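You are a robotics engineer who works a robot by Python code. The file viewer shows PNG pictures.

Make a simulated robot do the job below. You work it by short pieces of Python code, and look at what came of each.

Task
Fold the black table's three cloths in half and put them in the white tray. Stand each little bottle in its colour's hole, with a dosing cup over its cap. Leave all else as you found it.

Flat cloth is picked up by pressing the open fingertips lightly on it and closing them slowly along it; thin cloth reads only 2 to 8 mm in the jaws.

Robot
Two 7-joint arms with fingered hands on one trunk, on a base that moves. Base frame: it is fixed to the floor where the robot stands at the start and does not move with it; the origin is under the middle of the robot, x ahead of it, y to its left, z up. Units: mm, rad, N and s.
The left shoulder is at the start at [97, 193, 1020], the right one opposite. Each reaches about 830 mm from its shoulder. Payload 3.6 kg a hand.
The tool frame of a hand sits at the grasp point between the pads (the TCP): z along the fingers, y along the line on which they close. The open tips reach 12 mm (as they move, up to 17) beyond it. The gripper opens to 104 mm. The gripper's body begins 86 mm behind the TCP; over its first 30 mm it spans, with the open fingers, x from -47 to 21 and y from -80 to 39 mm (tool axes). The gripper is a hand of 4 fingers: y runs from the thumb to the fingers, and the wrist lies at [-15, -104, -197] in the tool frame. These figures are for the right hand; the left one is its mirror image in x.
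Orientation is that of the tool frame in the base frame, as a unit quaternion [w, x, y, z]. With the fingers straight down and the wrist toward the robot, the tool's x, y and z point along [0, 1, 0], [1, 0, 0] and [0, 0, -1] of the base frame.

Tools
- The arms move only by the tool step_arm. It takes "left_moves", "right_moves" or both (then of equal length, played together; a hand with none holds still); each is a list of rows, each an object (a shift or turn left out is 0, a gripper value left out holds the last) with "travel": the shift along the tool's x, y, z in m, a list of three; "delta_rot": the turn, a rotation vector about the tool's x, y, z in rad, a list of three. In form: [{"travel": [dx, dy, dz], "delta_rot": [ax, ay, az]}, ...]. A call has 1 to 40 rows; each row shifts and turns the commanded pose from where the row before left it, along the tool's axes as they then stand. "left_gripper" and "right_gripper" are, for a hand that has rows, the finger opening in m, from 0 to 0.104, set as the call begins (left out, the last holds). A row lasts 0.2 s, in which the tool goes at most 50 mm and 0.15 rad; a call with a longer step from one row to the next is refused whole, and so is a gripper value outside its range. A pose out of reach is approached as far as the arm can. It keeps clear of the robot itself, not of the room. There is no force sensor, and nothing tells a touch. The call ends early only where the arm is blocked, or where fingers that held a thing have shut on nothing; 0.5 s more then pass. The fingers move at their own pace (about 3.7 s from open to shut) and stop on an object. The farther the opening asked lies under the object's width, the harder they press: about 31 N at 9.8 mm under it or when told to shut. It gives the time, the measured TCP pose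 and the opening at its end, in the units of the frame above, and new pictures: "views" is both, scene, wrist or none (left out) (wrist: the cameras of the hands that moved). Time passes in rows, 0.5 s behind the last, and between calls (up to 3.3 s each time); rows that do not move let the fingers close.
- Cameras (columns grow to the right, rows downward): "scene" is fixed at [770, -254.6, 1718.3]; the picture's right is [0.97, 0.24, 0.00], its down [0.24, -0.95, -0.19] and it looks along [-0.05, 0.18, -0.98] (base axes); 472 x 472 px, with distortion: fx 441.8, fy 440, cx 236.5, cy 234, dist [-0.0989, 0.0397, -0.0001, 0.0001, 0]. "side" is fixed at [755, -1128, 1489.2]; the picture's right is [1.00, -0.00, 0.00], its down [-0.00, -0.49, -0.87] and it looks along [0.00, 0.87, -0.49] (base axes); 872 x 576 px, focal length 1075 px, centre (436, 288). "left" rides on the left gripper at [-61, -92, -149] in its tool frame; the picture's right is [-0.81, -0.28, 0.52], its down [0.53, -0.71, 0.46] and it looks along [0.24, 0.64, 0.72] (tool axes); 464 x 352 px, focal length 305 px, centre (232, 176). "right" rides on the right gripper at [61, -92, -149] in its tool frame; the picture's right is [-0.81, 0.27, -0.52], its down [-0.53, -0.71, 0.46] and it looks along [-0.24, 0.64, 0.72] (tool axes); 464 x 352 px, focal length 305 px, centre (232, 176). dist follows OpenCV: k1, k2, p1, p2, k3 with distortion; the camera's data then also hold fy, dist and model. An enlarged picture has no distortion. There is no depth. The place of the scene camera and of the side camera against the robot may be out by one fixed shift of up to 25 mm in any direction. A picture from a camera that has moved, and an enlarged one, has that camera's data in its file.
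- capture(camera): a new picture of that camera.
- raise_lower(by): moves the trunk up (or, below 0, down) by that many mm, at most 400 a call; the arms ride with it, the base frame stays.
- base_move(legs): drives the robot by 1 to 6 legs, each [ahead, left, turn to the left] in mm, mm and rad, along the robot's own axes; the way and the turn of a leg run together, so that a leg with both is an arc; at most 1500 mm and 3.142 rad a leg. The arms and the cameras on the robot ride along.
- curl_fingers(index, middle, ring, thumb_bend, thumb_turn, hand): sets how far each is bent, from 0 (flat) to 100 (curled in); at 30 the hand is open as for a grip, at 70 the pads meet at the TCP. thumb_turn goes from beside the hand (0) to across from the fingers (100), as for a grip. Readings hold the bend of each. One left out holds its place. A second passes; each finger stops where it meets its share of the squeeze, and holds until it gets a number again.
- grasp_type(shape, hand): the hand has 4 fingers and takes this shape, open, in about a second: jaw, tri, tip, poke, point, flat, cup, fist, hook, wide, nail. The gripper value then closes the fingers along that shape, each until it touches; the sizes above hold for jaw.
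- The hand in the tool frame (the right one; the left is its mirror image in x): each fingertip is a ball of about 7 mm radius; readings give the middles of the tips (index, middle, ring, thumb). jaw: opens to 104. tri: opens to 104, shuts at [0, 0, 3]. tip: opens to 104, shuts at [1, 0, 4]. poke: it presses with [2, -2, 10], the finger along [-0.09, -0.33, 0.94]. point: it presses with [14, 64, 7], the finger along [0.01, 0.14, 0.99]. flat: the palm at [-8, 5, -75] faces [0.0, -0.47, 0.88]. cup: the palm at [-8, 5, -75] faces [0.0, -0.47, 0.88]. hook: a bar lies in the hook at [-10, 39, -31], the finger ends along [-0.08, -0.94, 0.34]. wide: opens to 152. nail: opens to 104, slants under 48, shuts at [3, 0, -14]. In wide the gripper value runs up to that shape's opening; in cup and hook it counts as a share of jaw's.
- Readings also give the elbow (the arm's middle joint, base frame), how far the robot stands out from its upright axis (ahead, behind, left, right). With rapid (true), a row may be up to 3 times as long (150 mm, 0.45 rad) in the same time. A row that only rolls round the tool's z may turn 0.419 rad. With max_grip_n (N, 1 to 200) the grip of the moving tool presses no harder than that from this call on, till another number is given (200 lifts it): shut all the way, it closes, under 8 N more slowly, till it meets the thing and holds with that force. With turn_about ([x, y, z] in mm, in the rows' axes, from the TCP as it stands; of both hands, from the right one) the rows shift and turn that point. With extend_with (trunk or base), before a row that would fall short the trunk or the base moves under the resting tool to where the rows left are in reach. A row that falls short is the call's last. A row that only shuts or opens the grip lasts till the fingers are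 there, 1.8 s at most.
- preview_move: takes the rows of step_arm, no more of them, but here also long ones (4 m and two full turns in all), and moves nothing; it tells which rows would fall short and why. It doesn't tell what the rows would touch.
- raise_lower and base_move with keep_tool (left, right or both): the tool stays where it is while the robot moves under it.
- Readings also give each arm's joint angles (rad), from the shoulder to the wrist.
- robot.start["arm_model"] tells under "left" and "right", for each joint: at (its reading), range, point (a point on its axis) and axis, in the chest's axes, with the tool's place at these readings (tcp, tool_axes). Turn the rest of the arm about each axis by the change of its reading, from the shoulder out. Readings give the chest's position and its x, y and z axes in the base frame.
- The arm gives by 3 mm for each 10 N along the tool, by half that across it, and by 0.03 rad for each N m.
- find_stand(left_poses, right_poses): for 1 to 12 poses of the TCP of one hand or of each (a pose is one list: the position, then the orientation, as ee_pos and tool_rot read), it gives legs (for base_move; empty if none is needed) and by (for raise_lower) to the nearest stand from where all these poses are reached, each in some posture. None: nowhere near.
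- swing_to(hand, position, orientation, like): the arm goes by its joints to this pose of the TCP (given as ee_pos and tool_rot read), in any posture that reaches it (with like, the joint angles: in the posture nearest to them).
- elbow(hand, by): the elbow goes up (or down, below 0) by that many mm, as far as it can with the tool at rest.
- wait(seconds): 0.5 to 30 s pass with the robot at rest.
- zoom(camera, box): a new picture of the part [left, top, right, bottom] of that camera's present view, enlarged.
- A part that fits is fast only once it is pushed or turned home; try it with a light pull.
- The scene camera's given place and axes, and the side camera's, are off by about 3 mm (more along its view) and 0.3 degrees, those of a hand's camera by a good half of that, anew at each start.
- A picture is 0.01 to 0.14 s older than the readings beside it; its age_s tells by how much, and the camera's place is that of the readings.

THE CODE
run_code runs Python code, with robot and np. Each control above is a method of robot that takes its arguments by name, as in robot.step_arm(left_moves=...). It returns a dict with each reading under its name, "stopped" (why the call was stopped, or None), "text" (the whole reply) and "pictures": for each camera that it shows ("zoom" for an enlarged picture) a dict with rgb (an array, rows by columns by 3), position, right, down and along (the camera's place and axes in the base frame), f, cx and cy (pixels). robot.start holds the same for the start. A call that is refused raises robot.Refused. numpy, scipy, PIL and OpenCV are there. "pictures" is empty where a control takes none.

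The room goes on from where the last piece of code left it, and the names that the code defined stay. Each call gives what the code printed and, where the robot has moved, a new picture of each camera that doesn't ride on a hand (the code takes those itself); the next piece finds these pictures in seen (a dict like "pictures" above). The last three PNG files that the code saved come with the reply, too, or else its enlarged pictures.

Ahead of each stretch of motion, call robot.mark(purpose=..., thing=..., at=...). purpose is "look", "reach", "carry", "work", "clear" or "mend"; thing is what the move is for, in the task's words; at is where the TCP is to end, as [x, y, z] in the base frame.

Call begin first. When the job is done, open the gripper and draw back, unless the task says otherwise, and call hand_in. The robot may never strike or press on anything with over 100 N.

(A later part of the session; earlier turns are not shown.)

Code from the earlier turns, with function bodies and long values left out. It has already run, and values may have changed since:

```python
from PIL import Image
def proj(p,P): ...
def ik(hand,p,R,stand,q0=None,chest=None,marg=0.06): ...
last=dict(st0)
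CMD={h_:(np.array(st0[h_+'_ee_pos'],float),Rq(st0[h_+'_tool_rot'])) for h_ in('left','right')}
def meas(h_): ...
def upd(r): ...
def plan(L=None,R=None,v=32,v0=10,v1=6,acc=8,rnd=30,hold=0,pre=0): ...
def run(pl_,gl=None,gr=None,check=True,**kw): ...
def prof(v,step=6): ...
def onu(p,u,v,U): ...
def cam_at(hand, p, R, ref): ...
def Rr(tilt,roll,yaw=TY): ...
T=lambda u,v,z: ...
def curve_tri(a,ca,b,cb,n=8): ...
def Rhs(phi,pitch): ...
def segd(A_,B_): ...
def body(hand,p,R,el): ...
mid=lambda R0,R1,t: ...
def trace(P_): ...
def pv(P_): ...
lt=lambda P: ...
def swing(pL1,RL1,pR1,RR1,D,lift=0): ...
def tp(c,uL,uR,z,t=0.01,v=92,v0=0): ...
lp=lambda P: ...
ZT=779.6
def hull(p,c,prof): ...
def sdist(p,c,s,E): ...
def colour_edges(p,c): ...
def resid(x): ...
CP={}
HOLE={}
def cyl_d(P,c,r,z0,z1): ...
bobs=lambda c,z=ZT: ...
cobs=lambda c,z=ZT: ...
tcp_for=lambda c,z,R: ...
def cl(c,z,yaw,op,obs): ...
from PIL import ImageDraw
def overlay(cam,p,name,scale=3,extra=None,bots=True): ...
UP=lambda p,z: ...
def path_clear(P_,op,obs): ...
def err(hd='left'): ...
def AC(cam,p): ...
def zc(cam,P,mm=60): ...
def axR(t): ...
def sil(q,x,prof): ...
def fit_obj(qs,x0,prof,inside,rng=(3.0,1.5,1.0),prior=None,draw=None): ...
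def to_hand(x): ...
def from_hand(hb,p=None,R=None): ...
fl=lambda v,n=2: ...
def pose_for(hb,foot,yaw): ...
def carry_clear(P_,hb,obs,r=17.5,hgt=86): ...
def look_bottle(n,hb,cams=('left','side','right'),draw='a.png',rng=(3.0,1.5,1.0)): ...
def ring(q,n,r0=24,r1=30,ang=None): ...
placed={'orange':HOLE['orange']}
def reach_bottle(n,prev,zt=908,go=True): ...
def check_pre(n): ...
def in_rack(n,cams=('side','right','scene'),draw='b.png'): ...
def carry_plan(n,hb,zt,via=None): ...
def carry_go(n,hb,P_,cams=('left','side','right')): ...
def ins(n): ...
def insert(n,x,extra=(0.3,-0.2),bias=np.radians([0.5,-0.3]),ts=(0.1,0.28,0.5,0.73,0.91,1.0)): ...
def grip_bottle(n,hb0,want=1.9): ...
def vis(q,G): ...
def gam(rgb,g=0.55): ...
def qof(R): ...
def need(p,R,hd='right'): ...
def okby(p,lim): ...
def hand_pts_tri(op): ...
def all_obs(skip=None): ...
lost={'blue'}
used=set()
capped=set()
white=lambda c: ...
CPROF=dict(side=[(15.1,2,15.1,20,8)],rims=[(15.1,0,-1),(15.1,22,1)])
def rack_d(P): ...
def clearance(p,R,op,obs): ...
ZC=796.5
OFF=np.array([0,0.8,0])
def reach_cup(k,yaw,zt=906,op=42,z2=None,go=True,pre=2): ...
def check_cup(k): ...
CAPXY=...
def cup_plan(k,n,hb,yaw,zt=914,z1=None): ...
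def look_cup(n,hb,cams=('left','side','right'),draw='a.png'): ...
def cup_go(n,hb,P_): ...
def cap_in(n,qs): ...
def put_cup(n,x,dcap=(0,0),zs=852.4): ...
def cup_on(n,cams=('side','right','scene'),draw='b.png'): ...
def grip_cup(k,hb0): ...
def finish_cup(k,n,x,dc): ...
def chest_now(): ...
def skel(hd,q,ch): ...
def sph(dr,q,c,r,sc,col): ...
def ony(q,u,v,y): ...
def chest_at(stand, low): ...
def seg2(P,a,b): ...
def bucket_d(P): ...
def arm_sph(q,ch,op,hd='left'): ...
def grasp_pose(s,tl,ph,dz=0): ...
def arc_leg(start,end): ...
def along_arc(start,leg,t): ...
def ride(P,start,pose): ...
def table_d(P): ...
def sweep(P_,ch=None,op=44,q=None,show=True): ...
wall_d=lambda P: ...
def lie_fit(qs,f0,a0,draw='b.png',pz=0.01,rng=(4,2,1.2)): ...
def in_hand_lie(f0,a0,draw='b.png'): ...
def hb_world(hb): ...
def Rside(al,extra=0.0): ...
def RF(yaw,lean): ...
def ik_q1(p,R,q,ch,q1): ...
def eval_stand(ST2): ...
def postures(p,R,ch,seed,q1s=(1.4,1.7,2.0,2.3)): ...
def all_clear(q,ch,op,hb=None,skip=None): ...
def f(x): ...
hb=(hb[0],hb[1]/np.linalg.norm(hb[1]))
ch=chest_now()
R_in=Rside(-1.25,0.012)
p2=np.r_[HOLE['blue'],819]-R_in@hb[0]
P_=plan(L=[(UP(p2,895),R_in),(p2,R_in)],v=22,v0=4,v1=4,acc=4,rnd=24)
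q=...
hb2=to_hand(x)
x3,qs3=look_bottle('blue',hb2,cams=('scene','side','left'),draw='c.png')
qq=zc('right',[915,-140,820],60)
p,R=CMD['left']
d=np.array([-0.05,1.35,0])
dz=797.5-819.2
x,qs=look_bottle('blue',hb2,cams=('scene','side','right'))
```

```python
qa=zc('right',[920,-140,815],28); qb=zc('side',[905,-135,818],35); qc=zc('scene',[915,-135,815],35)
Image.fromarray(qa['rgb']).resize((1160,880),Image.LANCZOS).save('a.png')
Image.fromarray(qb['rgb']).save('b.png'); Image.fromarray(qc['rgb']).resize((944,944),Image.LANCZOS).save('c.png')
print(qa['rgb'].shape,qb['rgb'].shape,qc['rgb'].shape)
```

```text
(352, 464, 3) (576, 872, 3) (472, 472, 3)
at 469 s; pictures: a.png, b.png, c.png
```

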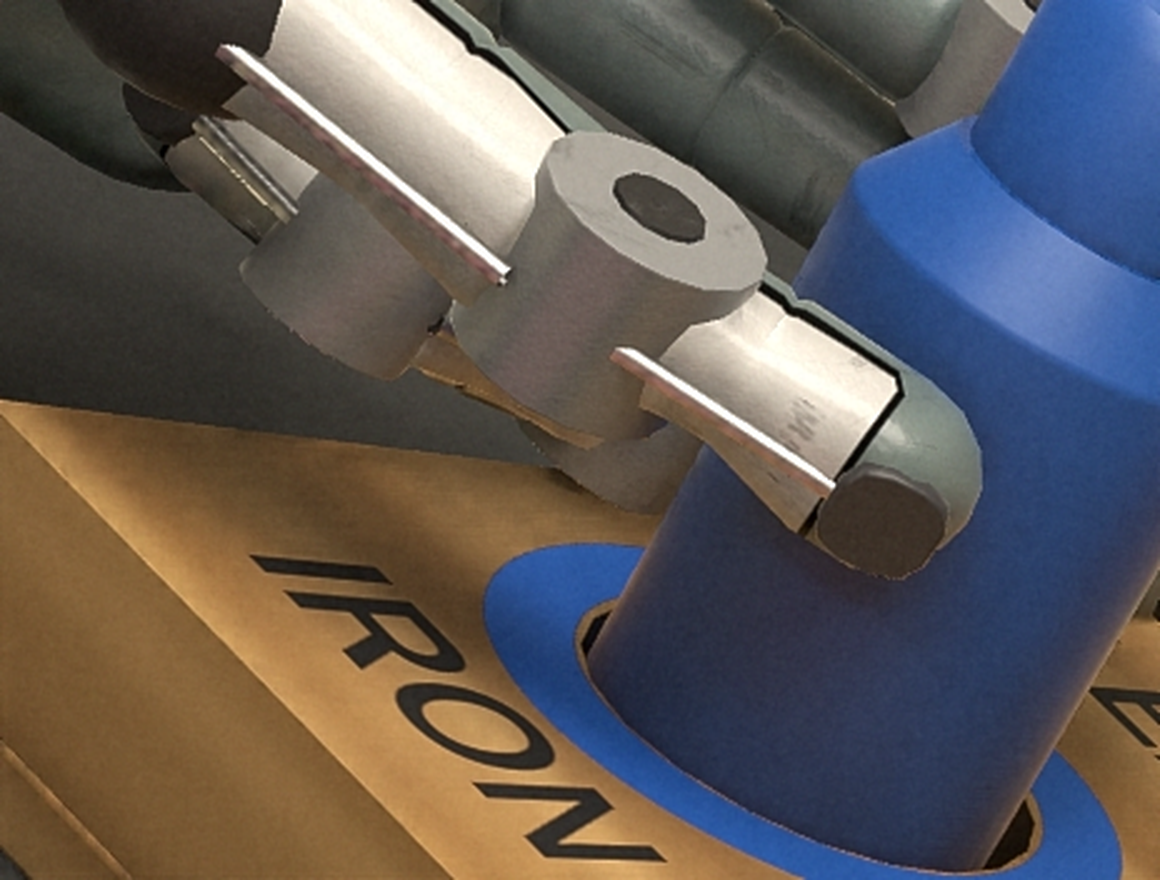

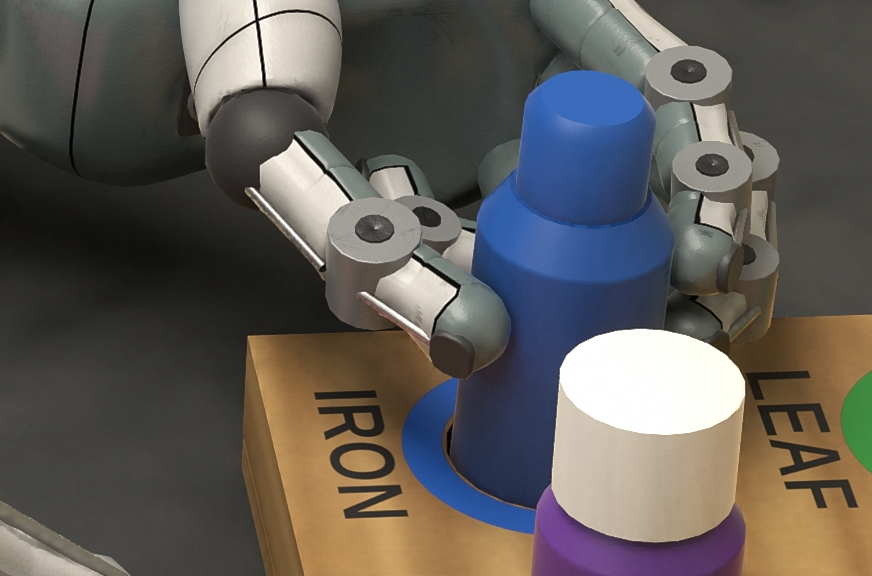

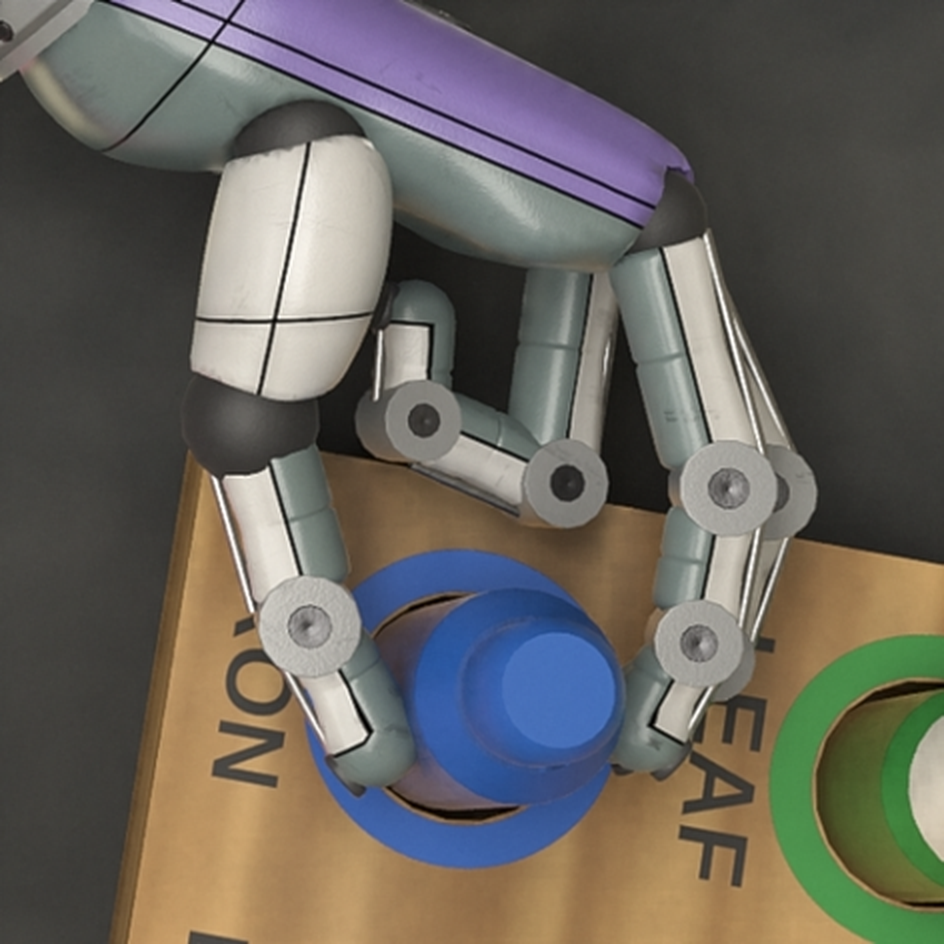

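```python
placed['blue']=True if isinstance(placed,dict) else None
print(type(placed),placed,lost,used,capped,CP['F'],OFF,ZC)
ch=chest_now(); p0,R0=CMD['left']; q0=np.array(last['left_joint angles'])
print([ (j['range']) for j in robot.start['arm_model']['left']['joints']] if 'joints' in robot.start['arm_model']['left'] else robot.start['arm_model']['left'].keys())
for yaw,lean in [(-1.4,0.25),(-1.4,0.3),(-1.3,0.3),(-1.5,0.25),(-1.2,0.35)]:
    RB=RF(yaw,lean); g=tcp_for(CP['F'],796.5,RB)
    for q1 in (1.8,2.0,2.2):
        q,e,el=ik_q1(g,RB,np.array([2.0,0.6,-0.9,1.2,1.5,-1.3,-1.1]),ch,q1)
        print(yaw,lean,fl(q,2),round(e,1),fl(el,0),all_clear(q,ch,42,None,'F'))
```

```text
<class 'dict'> {'orange': array([ 930.2, -317.6]), 'yellow': array([1010. , -313.1]), 'purple': array([ 926.2, -245.8]), 'red': array([1006.1, -241.4]), 'green': array([1002.1, -169.5]), 'blue': True} {'blue'} {'B', 'C', 'D', 'A', 'E'} {'green', 'orange', 'purple', 'yellow', 'red'} [1057.7   44.7] [0.  0.8 0. ] 796.5
dict_keys(['at', 'range', 'point', 'axis', 'slides', 'tcp', 'tool_axes'])
-1.4 0.25 [1.8, 0.53, -0.82, 1.12, 1.45, -1.33, -1.13] 0.0 [733.0, 215.0, 927.0] {'p': [1058.0, 46.0, 797.0], 'table': 2, 'rack': 123, 'things': 150, 'wall': 17}
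-1.4 0.25 [2.0, 0.63, -1.26, 1.12, 1.78, -1.12, -1.14] 0.0 [733.0, 236.0, 974.0] {'p': [1058.0, 46.0, 797.0], 'table': 2, 'rack': 123, 'things': 150, 'wall': 17}
-1.4 0.25 [2.2, 0.64, -1.66, 1.12, 2.08, -0.96, -1.21] 0.0 [735.0, 240.0, 1016.0] {'p': [1058.0, 46.0, 797.0], 'table': 2, 'rack': 123, 'things': 150, 'wall': 17}
-1.4 0.3 [1.8, 0.57, -0.88, 1.19, 1.48, -1.26, -1.12] 0.0 [727.0, 226.0, 929.0] {'p': [1058.0, 46.0, 797.0], 'table': 2, 'rack': 122, 'things': 149, 'wall': 19}
-1.4 0.3 [2.0, 0.66, -1.29, 1.19, 1.76, -1.06, -1.13] 0.0 [727.0, 245.0, 974.0] {'p': [1058.0, 46.0, 797.0], 'table': 2, 'rack': 122, 'things': 149, 'wall': 19}
-1.4 0.3 [2.2, 0.68, -1.66, 1.19, 2.04, -0.9, -1.19] 0.0 [729.0, 248.0, 1016.0] {'p': [1058.0, 46.0, 797.0], 'table': 2, 'rack': 122, 'things': 149, 'wall': 19}
-1.3 0.3 [1.8, 0.6, -0.92, 1.25, 1.43, -1.2, -0.97] 0.0 [722.0, 234.0, 930.0] {'p': [1057.0, 46.0, 797.0], 'table': 2, 'rack': 125, 'things': 148, 'wall': 17}
-1.3 0.3 [2.0, 0.68, -1.3, 1.25, 1.68, -1.0, -0.97] 0.0 [723.0, 251.0, 974.0] {'p': [1057.0, 46.0, 797.0], 'table': 2, 'rack': 125, 'things': 148, 'wall': 17}
-1.3 0.3 [2.2, 0.7, -1.66, 1.25, 1.93, -0.84, -1.02] 0.0 [725.0, 254.0, 1016.0] {'p': [1057.0, 46.0, 797.0], 'table': 2, 'rack': 125, 'things': 148, 'wall': 17}
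-1.5 0.25 [1.8, 0.48, -0.75, 1.03, 1.44, -1.42, -1.27] 0.0 [739.0, 202.0, 926.0] {'p': [1058.0, 46.0, 797.0], 'table': 2, 'rack': 121, 'things': 148, 'wall': 19}
-1.5 0.25 [2.0, 0.59, -1.24, 1.03, 1.82, -1.19, -1.28] 0.0 [738.0, 227.0, 973.0] {'p': [1058.0, 46.0, 797.0], 'table': 2, 'rack': 121, 'things': 148, 'wall': 19}
-1.5 0.25 [2.2, 0.61, -1.66, 1.03, 2.16, -1.03, -1.37] 0.0 [740.0, 231.0, 1016.0] {'p': [1058.0, 46.0, 797.0], 'table': 2, 'rack': 121, 'things': 148, 'wall': 19}
-1.2 0.35 [1.8, 0.66, -0.99, 1.37, 1.35, -1.1, -0.8] 0.0 [714.0, 247.0, 931.0] {'p': [1057.0, 45.0, 797.0], 'table': 2, 'rack': 125, 'things': 145, 'wall': 17}
-1.2 0.35 [2.0, 0.72, -1.33, 1.37, 1.54, -0.92, -0.77] 0.0 [715.0, 261.0, 975.0] {'p': [1057.0, 45.0, 797.0], 'table': 2, 'rack': 125, 'things': 145, 'wall': 17}
-1.2 0.35 [2.2, 0.73, -1.66, 1.37, 1.74, -0.76, -0.78] 0.0 [718.0, 263.0, 1016.0] {'p': [1057.0, 45.0, 797.0], 'table': 2, 'rack': 125, 'things': 145, 'wall': 17}
at 469 s; pictures: none, as the robot has not moved
```

```python
placed['blue']=HOLE['blue'].copy(); lost.clear()
print(robot.start['arm_model']['left']['range'])
def swing_sim(qa,qb,op=44,n=14,show=True):
    out=[]
    for t in np.linspace(0,1,n+1):
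        q=qa+(qb-qa)*t; c=all_clear(q,ch,op,None,None); out.append(c)
        if show: print(round(t,2),c,fl(skel('left',q,ch)[2][3],0))
    return out
pA1=p0+R0@np.array([0,0,-42.])+[0,0,4]
pA=pA1+[-12,32,55]
q=q0.copy()
for pp in (p0,pA1,pA):
    q,e,el=ik('left',pp,R0,None,q,ch); print(fl(pp),fl(q,2),all_clear(q,ch,46,None,None))
qA=q
RB=RF(-1.35,0.3); g=tcp_for(CP['F'],796.5,RB); pB=g+[-25,0,70]
qB,e,el=ik_q1(pB,RB,np.array([2.0,0.6,-0.9,1.2,1.5,-1.3,-1.1]),ch,2.1); print(fl(qB,2),e)
_=swing_sim(qA,qB)
```

```text
[[-1.15192, 2.96706], [-0.40143, 2.56563], [-2.56563, 2.56563], [0.03491, 2.51327], [-2.86234, 2.86234], [-2.00713, 2.00713], [-3.00197, 3.00197]]
[923.97, -176.16, 842.35] [2.1, 0.62, -2.05, 2.1, 2.6, 0.97, 0.41] {'p': [924.0, -176.0, 842.0], 'table': 21, 'rack': 0, 'things': 5, 'wall': 142}
[910.88, -136.46, 850.46] [2.13, 0.77, -2.08, 2.2, 2.54, 0.92, 0.42] {'p': [911.0, -136.0, 850.0], 'table': 29, 'rack': 23, 'things': 22, 'wall': 153}
[898.88, -104.46, 905.46] [2.29, 0.93, -2.09, 2.35, 2.66, 0.84, 0.36] {'p': [899.0, -104.0, 905.0], 'table': 84, 'rack': 86, 'things': 61, 'wall': 163}
[2.1, 0.75, -1.26, 1.37, 1.72, -1.13, -0.91] 3.633526407721757e-13
0.0 {'p': [899.0, -104.0, 905.0], 'table': 84, 'rack': 86, 'things': 61, 'wall': 164} [672.0, 310.0, 1023.0]
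0.07 {'p': [903.0, -122.0, 914.0], 'table': 91, 'rack': 92, 'things': 50, 'wall': 156} [676.0, 307.0, 1022.0]
0.14 {'p': [907.0, -135.0, 919.0], 'table': 99, 'rack': 94, 'things': 47, 'wall': 149} [679.0, 304.0, 1021.0]
0.21 {'p': [911.0, -144.0, 921.0], 'table': 108, 'rack': 92, 'things': 44, 'wall': 145} [683.0, 301.0, 1020.0]
0.29 {'p': [917.0, -149.0, 921.0], 'table': 118, 'rack': 88, 'things': 37, 'wall': 140} [686.0, 298.0, 1019.0]
0.36 {'p': [925.0, -149.0, 917.0], 'table': 112, 'rack': 82, 'things': 30, 'wall': 133} [690.0, 295.0, 1018.0]
0.43 {'p': [935.0, -144.0, 913.0], 'table': 106, 'rack': 76, 'things': 28, 'wall': 124} [693.0, 291.0, 1016.0]
0.5 {'p': [947.0, -134.0, 906.0], 'table': 99, 'rack': 71, 'things': 36, 'wall': 114} [696.0, 288.0, 1015.0]
0.57 {'p': [961.0, -120.0, 900.0], 'table': 93, 'rack': 70, 'things': 34, 'wall': 104} [699.0, 285.0, 1013.0]
0.64 {'p': [976.0, -102.0, 893.0], 'table': 87, 'rack': 77, 'things': 35, 'wall': 93} [702.0, 282.0, 1012.0]
0.71 {'p': [991.0, -79.0, 886.0], 'table': 83, 'rack': 81, 'things': 43, 'wall': 82} [704.0, 279.0, 1010.0]
0.79 {'p': [1005.0, -52.0, 880.0], 'table': 79, 'rack': 83, 'things': 65, 'wall': 70} [707.0, 276.0, 1008.0]
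0.86 {'p': [1017.0, -22.0, 875.0], 'table': 77, 'rack': 96, 'things': 71, 'wall': 59} [709.0, 273.0, 1007.0]
0.93 {'p': [1027.0, 11.0, 871.0], 'table': 76, 'rack': 119, 'things': 59, 'wall': 49} [712.0, 270.0, 1005.0]
1.0 {'p': [1032.0, 46.0, 867.0], 'table': 72, 'rack': 144, 'things': 55, 'wall': 43} [714.0, 267.0, 1003.0]
at 469 s; pictures: none, as the robot has not moved
```

```python
RB=RF(-1.35,0.3); g=tcp_for(CP['F'],796.5,RB); pB=g+[-25,0,68]
qB,e,el=ik_q1(pB,RB,np.array([2.0,0.6,-0.9,1.2,1.5,-1.3,-1.1]),ch,2.1)
pA=np.array([903,-62,900.])
P_=plan(L=[(pA1,R0),(pA,R0)],v=28,v0=6,v1=8,acc=6,rnd=20,pre=5)
q=q0.copy()
for pp,RR in P_['left']:
    q,e,el=ik('left',pp,RR,None,q,ch); print(fl(q,2),all_clear(q,ch,46,None,None))
o=swing_sim(q,qB,show=False); print([min(c['things'],c['rack'],c['wall'],c['table']) for c in o]); print(pv(P_))
robot.mark(purpose='clear',thing='blue bottle',at=pA.round().tolist())
r=run(P_,gl=46); print(err(),last['left_opening'],last['left_joint angles'])
xb=in_rack('blue')
```

```text
[2.1, 0.62, -2.05, 2.1, 2.6, 0.97, 0.41] {'p': [924.0, -176.0, 842.0], 'table': 21, 'rack': 0, 'things': 5, 'wall': 142}
[2.1, 0.62, -2.05, 2.1, 2.6, 0.97, 0.41] {'p': [924.0, -176.0, 842.0], 'table': 21, 'rack': 0, 'things': 5, 'wall': 142}
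[2.1, 0.62, -2.05, 2.1, 2.6, 0.97, 0.41] {'p': [924.0, -176.0, 842.0], 'table': 21, 'rack': 0, 'things': 5, 'wall': 142}
[2.1, 0.62, -2.05, 2.1, 2.6, 0.97, 0.41] {'p': [924.0, -176.0, 842.0], 'table': 21, 'rack': 0, 'things': 5, 'wall': 142}
[2.1, 0.62, -2.05, 2.1, 2.6, 0.97, 0.41] {'p': [924.0, -176.0, 842.0], 'table': 21, 'rack': 0, 'things': 5, 'wall': 142}
[2.1, 0.64, -2.06, 2.12, 2.59, 0.96, 0.41] {'p': [922.0, -171.0, 843.0], 'table': 22, 'rack': 4, 'things': 4, 'wall': 144}
[2.11, 0.68, -2.07, 2.14, 2.58, 0.95, 0.41] {'p': [919.0, -162.0, 845.0], 'table': 24, 'rack': 12, 'things': 6, 'wall': 146}
[2.12, 0.73, -2.08, 2.17, 2.56, 0.93, 0.42] {'p': [915.0, -148.0, 848.0], 'table': 27, 'rack': 20, 'things': 13, 'wall': 150}
[2.14, 0.79, -2.09, 2.21, 2.54, 0.9, 0.42] {'p': [911.0, -131.0, 855.0], 'table': 34, 'rack': 29, 'things': 26, 'wall': 153}
[2.18, 0.88, -2.1, 2.25, 2.54, 0.85, 0.42] {'p': [908.0, -110.0, 868.0], 'table': 47, 'rack': 51, 'things': 45, 'wall': 154}
[2.23, 0.96, -2.1, 2.29, 2.54, 0.79, 0.43] {'p': [906.0, -91.0, 881.0], 'table': 60, 'rack': 73, 'things': 65, 'wall': 155}
[2.26, 1.02, -2.11, 2.31, 2.54, 0.74, 0.43] {'p': [904.0, -77.0, 890.0], 'table': 69, 'rack': 89, 'things': 79, 'wall': 156}
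[2.28, 1.06, -2.11, 2.32, 2.55, 0.71, 0.43] {'p': [904.0, -68.0, 896.0], 'table': 75, 'rack': 98, 'things': 88, 'wall': 156}
[2.29, 1.08, -2.11, 2.32, 2.55, 0.69, 0.43] {'p': [903.0, -62.0, 900.0], 'table': 79, 'rack': 105, 'things': 95, 'wall': 157}
[79, 82, 72, 64, 59, 55, 50, 48, 48, 55, 68, 66, 56, 48, 43]
every row is in reach
t 473.0 stopped None
  left [902.8 -62.8 899.9] err [-0.2 -0.8 -0.1] rot [ 2. -4. -1.] open 45.4 el [634.0, 337.0, 1019.0]
(array([-0.2, -0.8, -0.1]), array([ 1.5, -3.9, -1.2])) 45.4 [2.281, 1.082, -2.1, 2.321, 2.546, 0.684, 0.422]
blue foot [0.64, -1.12, 0.81] tilt [-0.9, -0.31] cap off hole [0.2, 0.14] [(26, 0.07), (26, 0.18), (23, 0.15)]
at 473 s; pictures: scene, side, b.png
```

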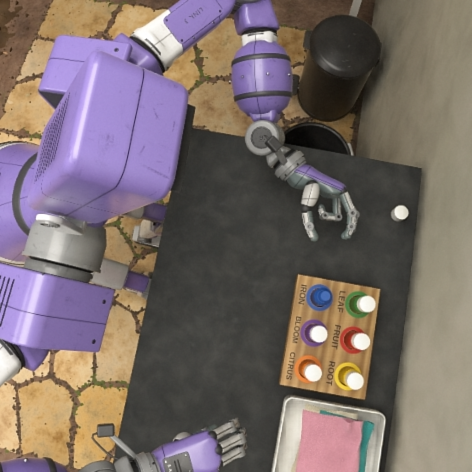

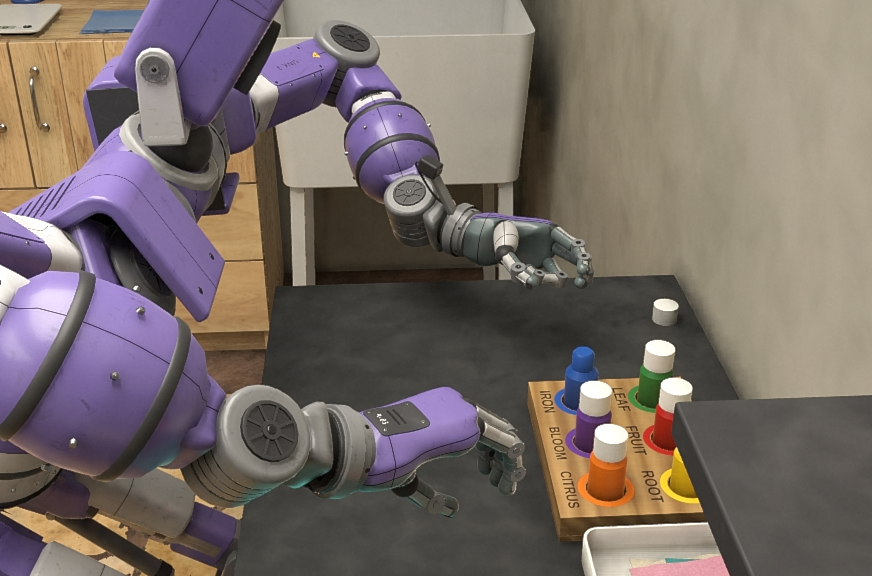

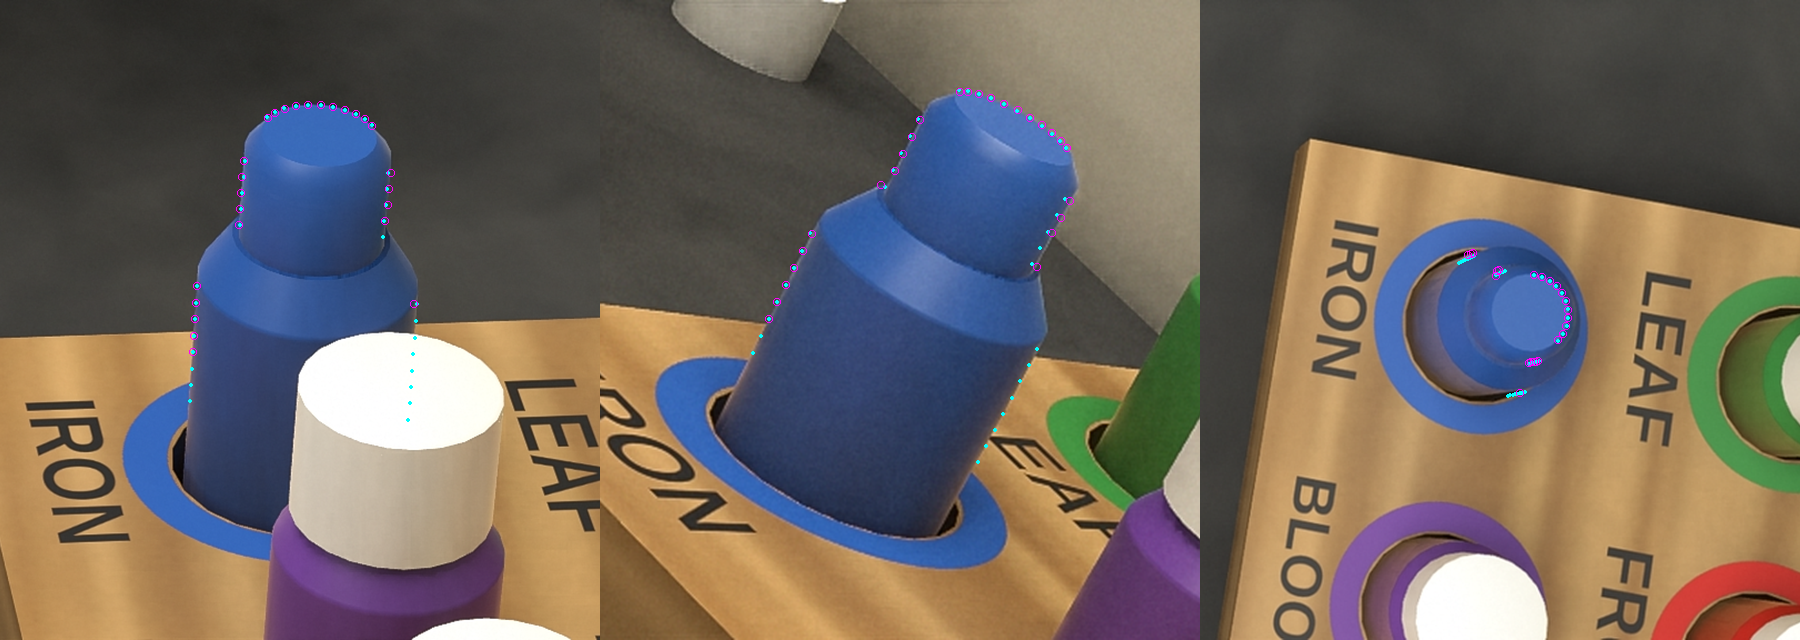

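```python
CAPXY['blue']=HOLE['blue']+[0.25,0.0]
x0=[*CP['F'],ZT,0,0]; qs=[zc(c,[*CP['F'],ZT+14],38) for c in('side','scene','right')]
xF,info=fit_obj(qs,x0,CPROF,white,draw='a.png',prior=[.02,.02,.02,3,3]); print(fl(xF[:3]-x0[:3]),fl(np.degrees(xF[3:])),info)
print({k:fl(CAPXY[k]-HOLE[k]) for k in CAPXY})
ch=chest_now(); qA=np.array(last['left_joint angles'])
o=swing_sim(qA,qB,show=False); print([min(c['things'],c['rack'],c['wall'],c['table']) for c in o])
hb0=(RB.T@(np.r_[CP['F'],ZT]-g),RB.T@np.array([0,0,1.])); print(hb0)
for yaw in (-1.35,-1.1,-0.9,-0.7):
    p2,R2=pose_for(hb0,[*CAPXY['blue'],852.3],yaw); q,e,el=ik('left',p2,R2,None,qB,ch); print(yaw,fl(p2),fl(q,2),round(e,1),fl(el,0),all_clear(q,ch,44,None,'blue'))
```

```text
[0.18, -0.38, 0.71] [-0.35, -0.25] [(29, 0.1), (36, 0.14), (38, 0.35)]
{'orange': [-0.44, 0.26], 'yellow': [0.2, -0.1], 'purple': [-0.38, -0.54], 'red': [0.17, -0.27], 'green': [0.26, -0.22], 'blue': [0.25, 0.0]}
[79, 82, 71, 64, 59, 55, 50, 48, 48, 55, 69, 66, 57, 49, 43]
(array([-5. ,  0.8, 16.1]), array([ 0.3,  0. , -1. ]))
-1.35 [922.37, -173.15, 869.2] [2.11, 0.44, -1.32, 1.82, 1.29, -1.13, -0.09] 0.0 [762.0, 185.0, 1000.0] {'p': [922.0, -173.0, 869.0], 'table': 75, 'rack': 45, 'things': 10, 'wall': 165}
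-1.1 [922.18, -173.2, 869.2] [2.08, 0.4, -1.29, 1.87, 1.08, -1.28, 0.23] 0.0 [766.0, 172.0, 990.0] {'p': [922.0, -173.0, 869.0], 'table': 75, 'rack': 45, 'things': 10, 'wall': 160}
-0.9 [922.04, -173.28, 869.2] [2.07, 0.34, -1.28, 1.88, 0.95, -1.42, 0.45] 0.0 [771.0, 156.0, 986.0] {'p': [922.0, -173.0, 869.0], 'table': 75, 'rack': 45, 'things': 12, 'wall': 156}
-0.7 [921.91, -173.38, 869.2] [2.1, 0.29, -1.32, 1.87, 0.89, -1.53, 0.67] 0.0 [776.0, 140.0, 996.0] {'p': [922.0, -173.0, 869.0], 'table': 75, 'rack': 45, 'things': 17, 'wall': 148}
at 473 s; pictures: a.png
```

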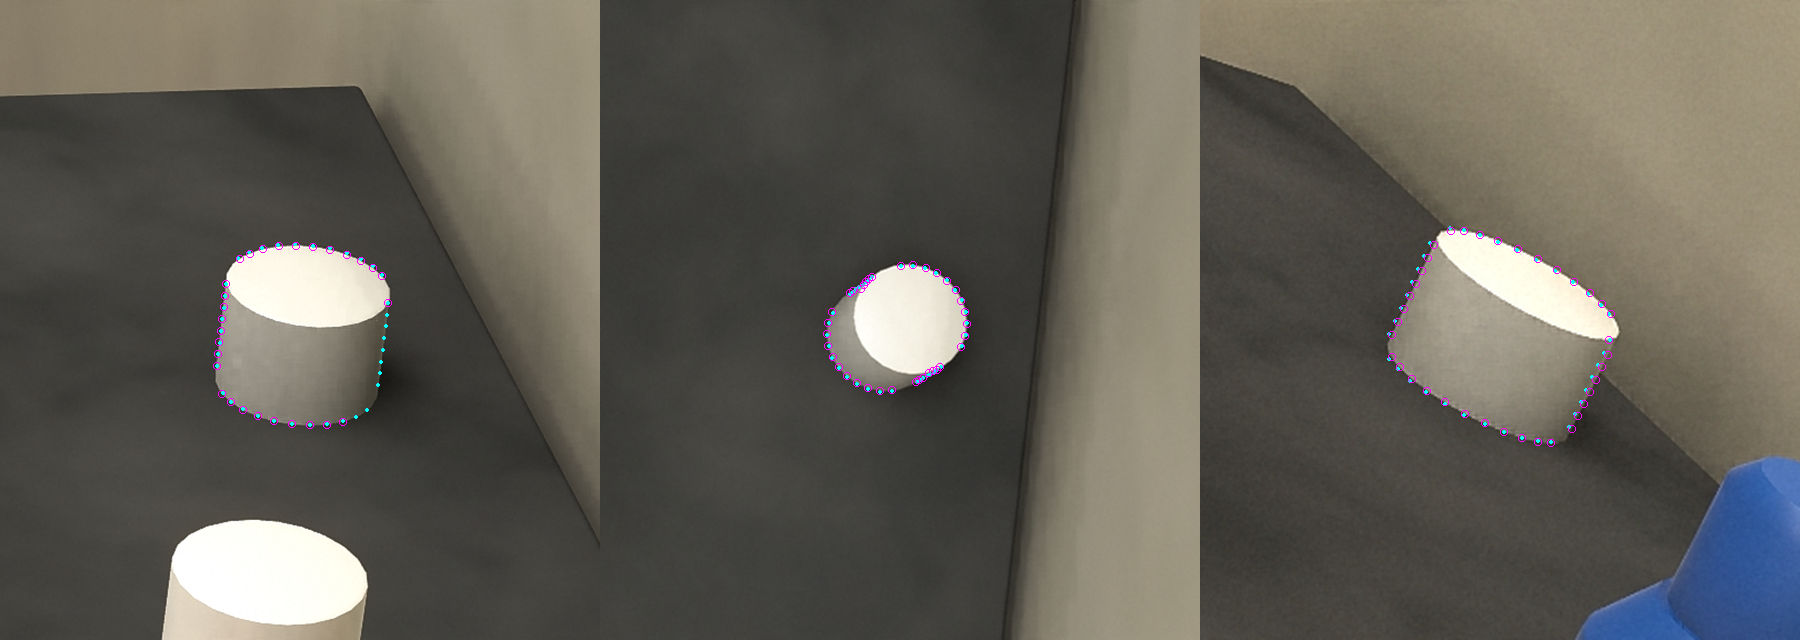

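```python
xh=RB[:,0].copy(); xh[2]=0; xh/=np.linalg.norm(xh)
g=tcp_for(CP['F']+[0.1,-0.2],797.3,RB)-1.1*xh; pB=g+[-14,0,62]
qB,e,el=ik_q1(pB,RB,qB,ch,2.1); o=swing_sim(qA,qB,show=False); print([min(c['things'],c['rack'],c['wall'],c['table']) for c in o],o[-1],fl(qB,2))
robot.mark(purpose='reach',thing='last dosing cup',at=g.round().tolist())
r=robot.swing_to(hand='left',position=pB.tolist(),orientation=list(map(float,qof(RB))),like=[float(v) for v in qB])
upd(r); print(r['text'][:900]); CMD['left']=(pB.copy(),RB.copy()); print(err(),last['left_joint angles'])
```

```text
[79, 81, 70, 62, 58, 52, 47, 44, 46, 55, 66, 55, 46, 38, 33] {'p': [1042.0, 45.0, 859.0], 'table': 65, 'rack': 141, 'things': 47, 'wall': 33} [2.1, 0.72, -1.28, 1.32, 1.73, -1.12, -0.95]
clock: 475.8
left_ee_pos: [1042.7, 44.7, 859.1]
left_tool_rot: [-0.016, 0.983, 0.109, 0.148]
left_opening: 45.4
left_shape: tri
left_bend: [52.0, 52.0, 95.0, 52.0, 100.0]
left_fingertips: [[-9.1, 31.1, 3.8], [8.9, 29.6, 3.8], [25.4, -7.0, -56.3], [0.6, -29.9, 3.7]]
left_joint angles: [2.126, 0.723, -1.321, 1.316, 1.765, -1.103, -0.948]
left_elbow: [719.0, 261.0, 1007.0]
right_ee_pos: [793.1, -442.2, 915.5]
right_tool_rot: [0.124, 0.484, 0.839, 0.216]
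right_opening: 28.5
right_shape: jaw
right_bend: [59.0, 59.0, 60.0, 59.0, 100.0]
right_fingertips: [[5.8, 21.5, 4.2], [-11.0, 20.7, 4.6], [-27.4, 21.2, 0.3], [-0.2, -22.0, 2.6]]
right_joint angles: [1.162, 2.346, -0.984, 2.367, -2.304, -0.389, -2.278]
right_elbow: [402.0, -558.0, 1204.0]
trunk travel left (down, up): [-249.0, 287.0]
robot x, y, heading: [380.6, -127.3, 0.024]
stands out: [700.0, 290.0, 450.0, 530.0]
chest position: [460.9, -
(array([ 0.1, -0.4, -0.2]), array([-1.1,  1. , -0.1])) [2.126, 0.723, -1.321, 1.316, 1.765, -1.103, -0.948]
at 476 s; pictures: scene, side
```

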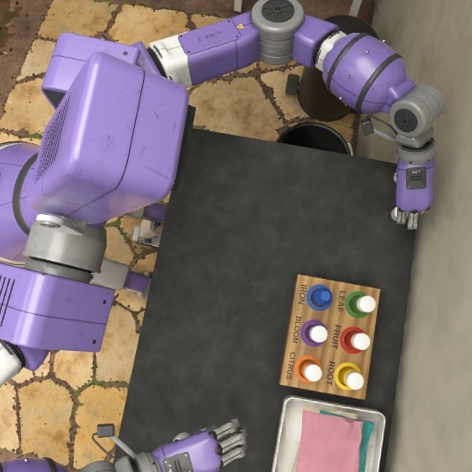

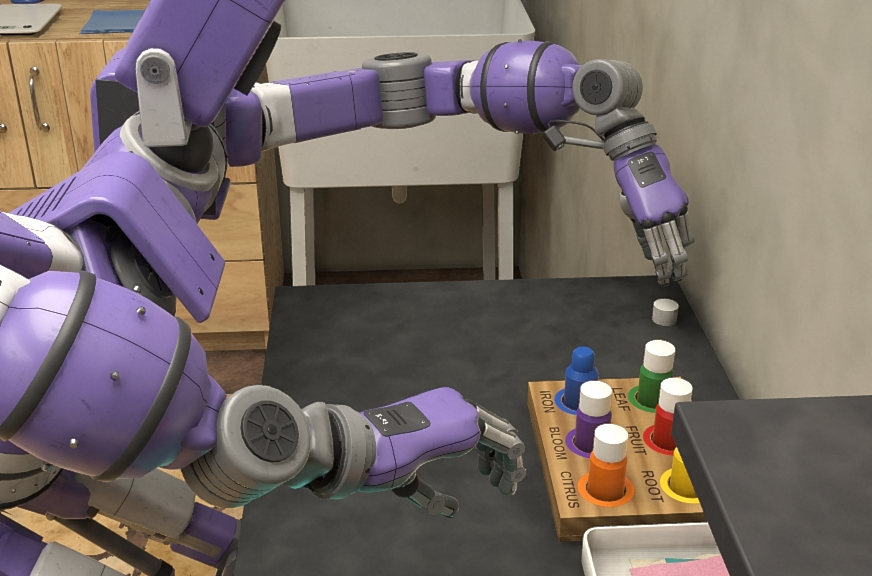

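```python
P_=plan(L=[(g+[-1,0,24],RB),(g,RB)],v=20,v0=7,v1=4,acc=5,rnd=20)
q=np.array(last['left_joint angles'])
for pp,RR in P_['left']:
    q,e,el=ik('left',pp,RR,None,q,ch); c=all_clear(q,ch,42,None,None); print(c); assert c['wall']>14
r=run(P_,gl=42); print(err(),last['left_opening'],last['left_fingertips'])
x,hbc=check_cup('F')
```

```text
{'p': [1045.0, 45.0, 853.0], 'table': 58, 'rack': 139, 'things': 40, 'wall': 30}
{'p': [1048.0, 45.0, 843.0], 'table': 48, 'rack': 135, 'things': 30, 'wall': 27}
{'p': [1053.0, 45.0, 828.0], 'table': 34, 'rack': 130, 'things': 17, 'wall': 22}
{'p': [1056.0, 45.0, 812.0], 'table': 18, 'rack': 126, 'things': 7, 'wall': 19}
{'p': [1056.0, 45.0, 801.0], 'table': 7, 'rack': 124, 'things': 6, 'wall': 19}
{'p': [1056.0, 45.0, 797.0], 'table': 3, 'rack': 123, 'things': 6, 'wall': 19}
t 477.4 stopped None
  left [1056.9   44.8  797.5] err [ 0.3 -0.3  0.2] rot [-1.  1.  2.] open 42.2 el [724.0, 249.0, 977.0]
(array([ 0.3, -0.3,  0.2]), array([-1.4,  1. ,  1.9])) 42.2 [[-8.6, 27.9, 3.6], [9.3, 27.9, 4.8], [25.4, -7.0, -56.3], [0.2, -28.8, 3.0]]
vs table place [-0.73, -2.86, 0.9] tilt [-4.5, 1.64] [(24, 0.17), (21, 0.17), (7, 0.51)] in hand [-5.54, 2.85, 16.09] [0.337, -0.069, -0.939]
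at 477 s; pictures: scene, side, a.png
```

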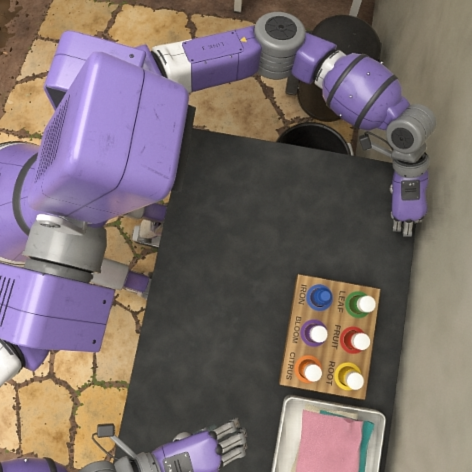

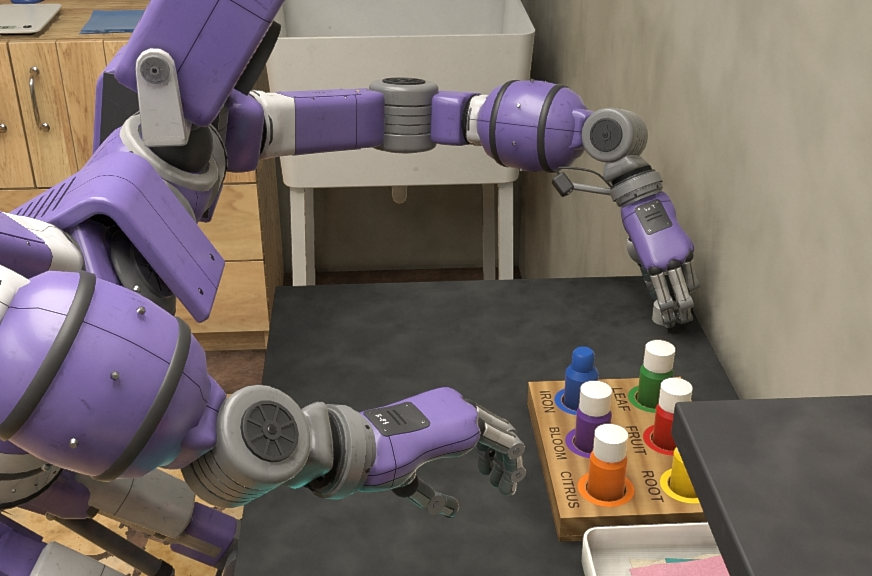

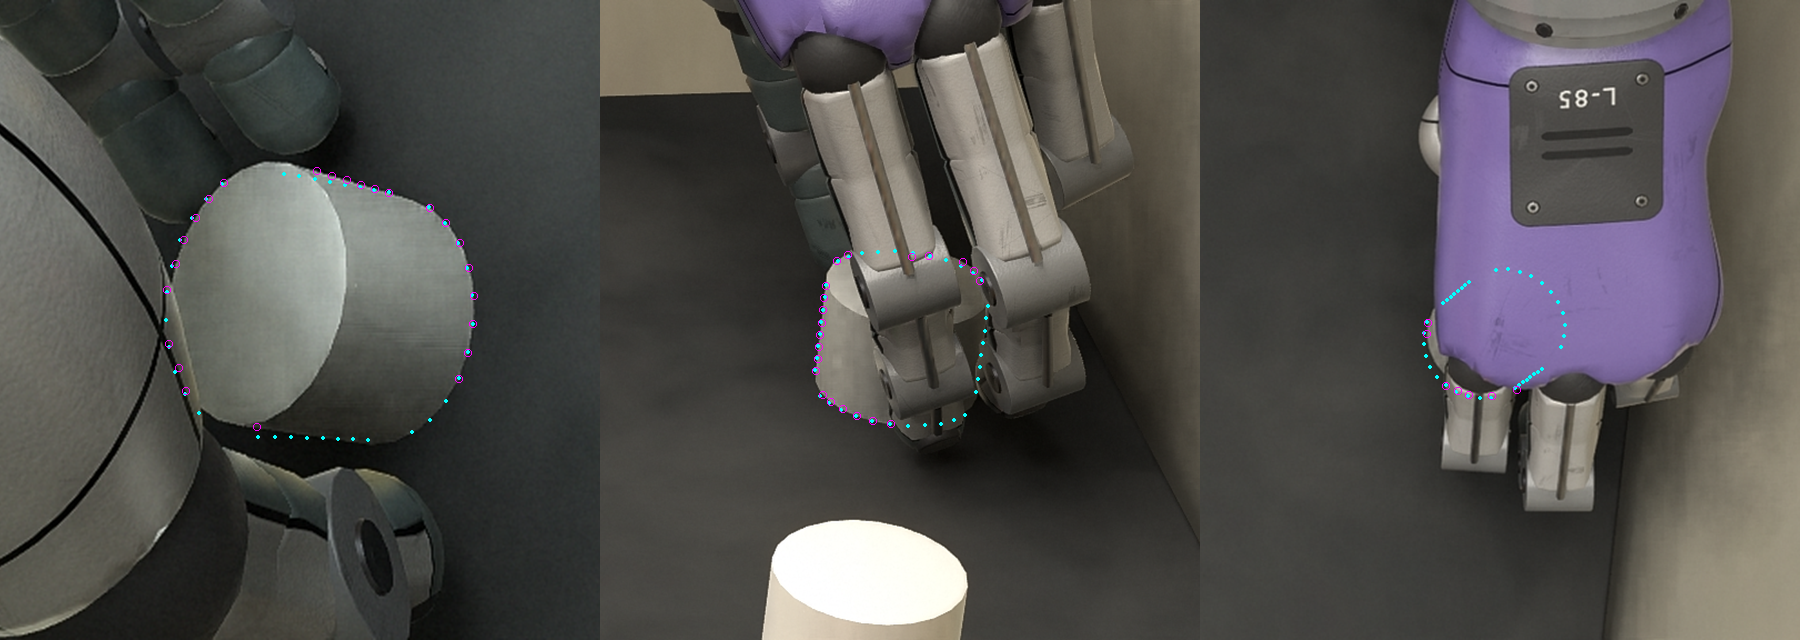

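```python
x0=[*CP['F'],ZT+0.4,0,0]; qL=zc('left',[*CP['F'],ZT+14],38); qR=zc('right',[*CP['F'],ZT+14],38)
xl,info=fit_obj([qL],x0,CPROF,lambda c:True,draw='a.png',prior=[.02,.02,5,300,300],rng=(2.5,1.5,1)); print(fl(xl[:3]-x0[:3]),info)
p,R=meas('left'); cen=np.r_[xl[:2],ZT+15]; print('cup mid in hand',fl(R.T@(cen-p)))
tips=np.array(last['left_fingertips'])@R.T+p; print(fl(tips-np.r_[xl[:2],ZT]))
print(fl((tips-np.r_[xl[:2],ZT])@np.stack([xh,np.cross(xh,[0,0,1.]),[0,0,1.]],1)))
Image.fromarray(qR['rgb']).resize((928,704),Image.LANCZOS).save('b.png')
```

```text
[-0.39, -2.46, 0.0] [(38, 0.13)]
cup mid in hand [-0.99, 2.55, 2.73]
Traceback (most recent call last):
  File "code250", line 5, in <module>
    tips=np.array(last['left_fingertips'])@R.T+p; print(fl(tips-np.r_[xl[:2],ZT]))
                                                        ~~^^^^^^^^^^^^^^^^^^^^^^^
  File "code164", line 2, in <lambda>
    fl=lambda v,n=2:[round(float(t),n) for t in v]
                           ~~~~~^^^
TypeError: only length-1 arrays can be converted to Python scalars
at 477 s; pictures: a.png
```

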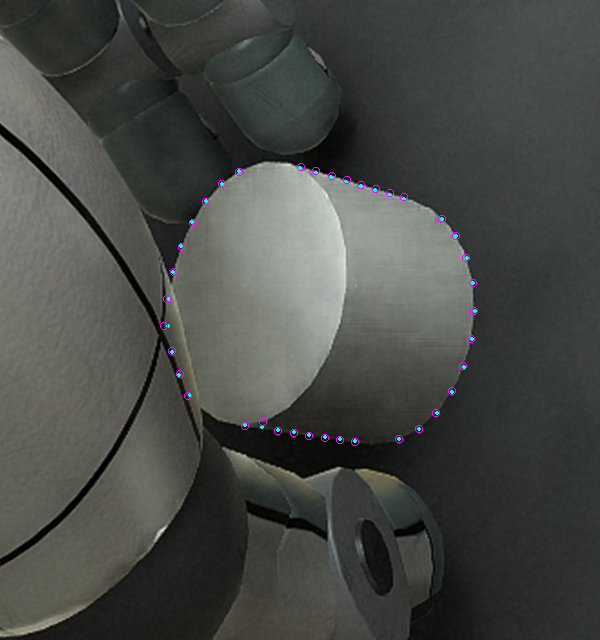

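```python
xl2,info=fit_obj([qL],x0,CPROF,lambda c:True,prior=[.02,.02,.02,300,300],rng=(2.5,1.5,1)); print(fl(xl2[:3]-x0[:3]),info)
p,R=meas('left'); tips=np.array(last['left_fingertips'])@R.T+p
B_=np.stack([xh,np.cross(xh,[0,0,1.]),[0,0,1.]],1); print(((tips-np.r_[CP['F']+[0.1,-0.2],ZT])@B_).round(1))
qS=zc('side',[*CP['F'],ZT+14],38); tiles=[]
for q_ in (qR,qS,qL):
    im=Image.fromarray(q_['rgb']); sc=640/im.height; im=im.resize((int(im.width*sc),640),Image.LANCZOS); dr=ImageDraw.Draw(im)
    for t_ in tips[[0,1,3]]:
        u,v=(proj(q_,t_)+.5)*sc; rr=7*q_['f']/((t_-q_['position'])@q_['along'])*sc; dr.ellipse([u-rr,v-rr,u+rr,v+rr],outline=(255,0,255))
    P,N=sil(q_,np.array(x0),CPROF)
    for u,v in (proj(q_,P+np.array(x0[:3]))+.5)*sc: dr.ellipse([u-1.5,v-1.5,u+1.5,v+1.5],fill=(0,255,255))
    c0=(im.width-600)//2; tiles.append(np.array(im)[:,c0:c0+600])
Image.fromarray(np.hstack(tiles)).save('a.png')
```

```text
[-0.55, -2.37, 0.2] [(38, 0.12)]
[[ -7.9  27.5  12. ]
 [  9.5  27.4  16.1]
 [  6.9  -7.5  79.2]
 [  0.2 -29.3  15.1]]
at 477 s; pictures: a.png
```

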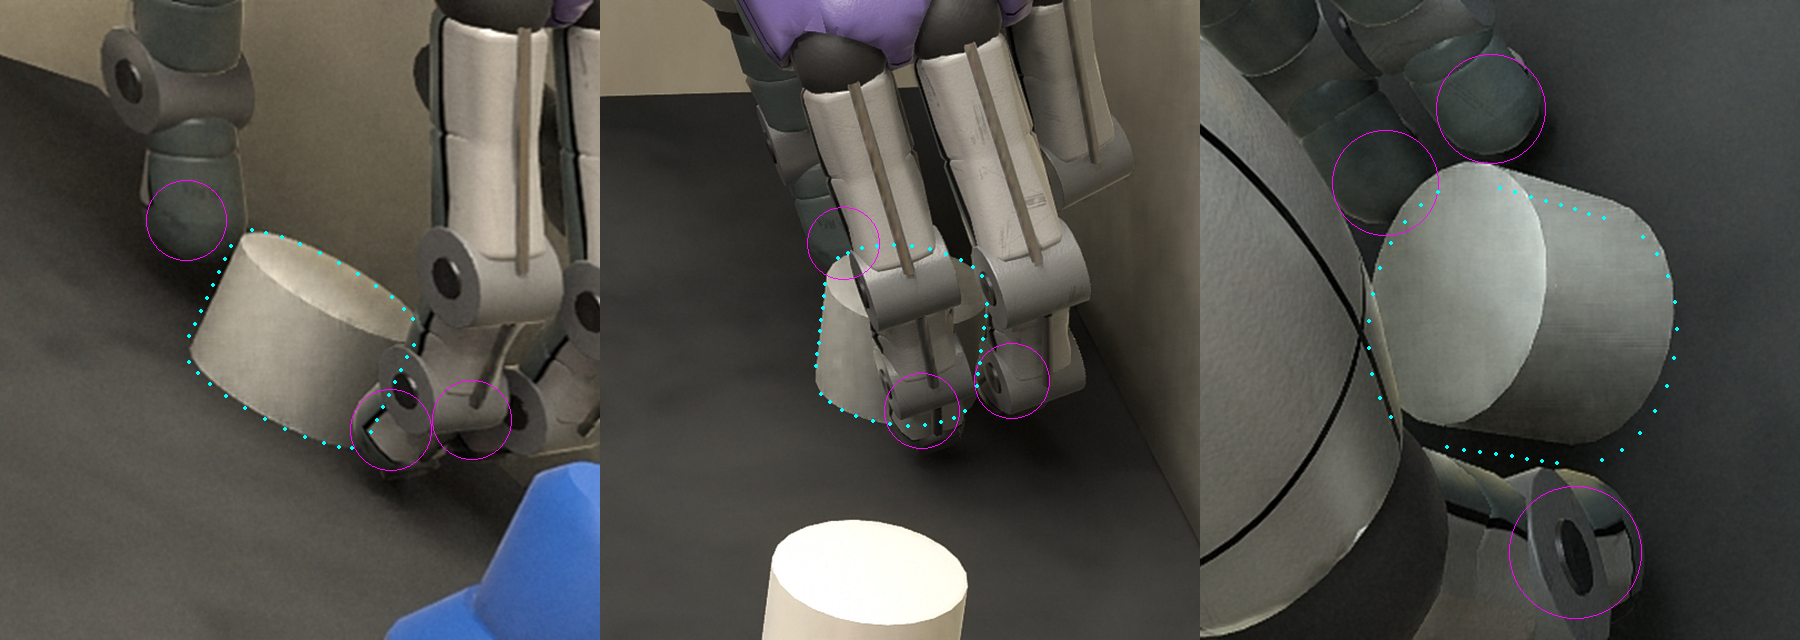

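```python
p,R=CMD['left']; p=p+R@np.array([0,0.6,0])-[0,0,0.3]
r=run({'left':[(p,R)]*4},gl=23,max_grip_n=5,quiet=True); print('gripped',last['left_opening'],last['left_fingertips'],err())
x0=[*CP['F'],ZT+0.4,0,0]; qs=[zc(c,[*CP['F'],ZT+14],38) for c in('left','side','right')]
xl,info=fit_obj(qs[:1],x0,CPROF,lambda c:True,prior=[.02,.02,1,1,1],rng=(2.5,1.5,1),draw='a.png'); print('left',fl(xl[:3]-x0[:3]),fl(np.degrees(xl[3:])),info)
xs,info=fit_obj(qs[1:],x0,CPROF,white,prior=[.02,.02,1,3,3],rng=(2.0,1.2,1),draw='b.png'); print('side/right',fl(xs[:3]-x0[:3]),fl(np.degrees(xs[3:])),info)
```

```text
gripped 26.2 [[-8.8, 18.8, 4.1], [9.2, 18.2, 2.5], [25.1, -5.9, -63.4], [0.0, -21.1, 2.2]] (array([ 0.1,  0.3, -0.4]), array([-1.4,  1. ,  1.9]))
left [-0.19, -0.9, 0.13] [2.58, -0.28] [(33, 0.09)]
side/right [-0.15, -0.02, 1.61] [1.26, -1.06] [(16, 0.03), (27, 0.05)]
at 479 s; pictures: scene, side, a.png, b.png
```

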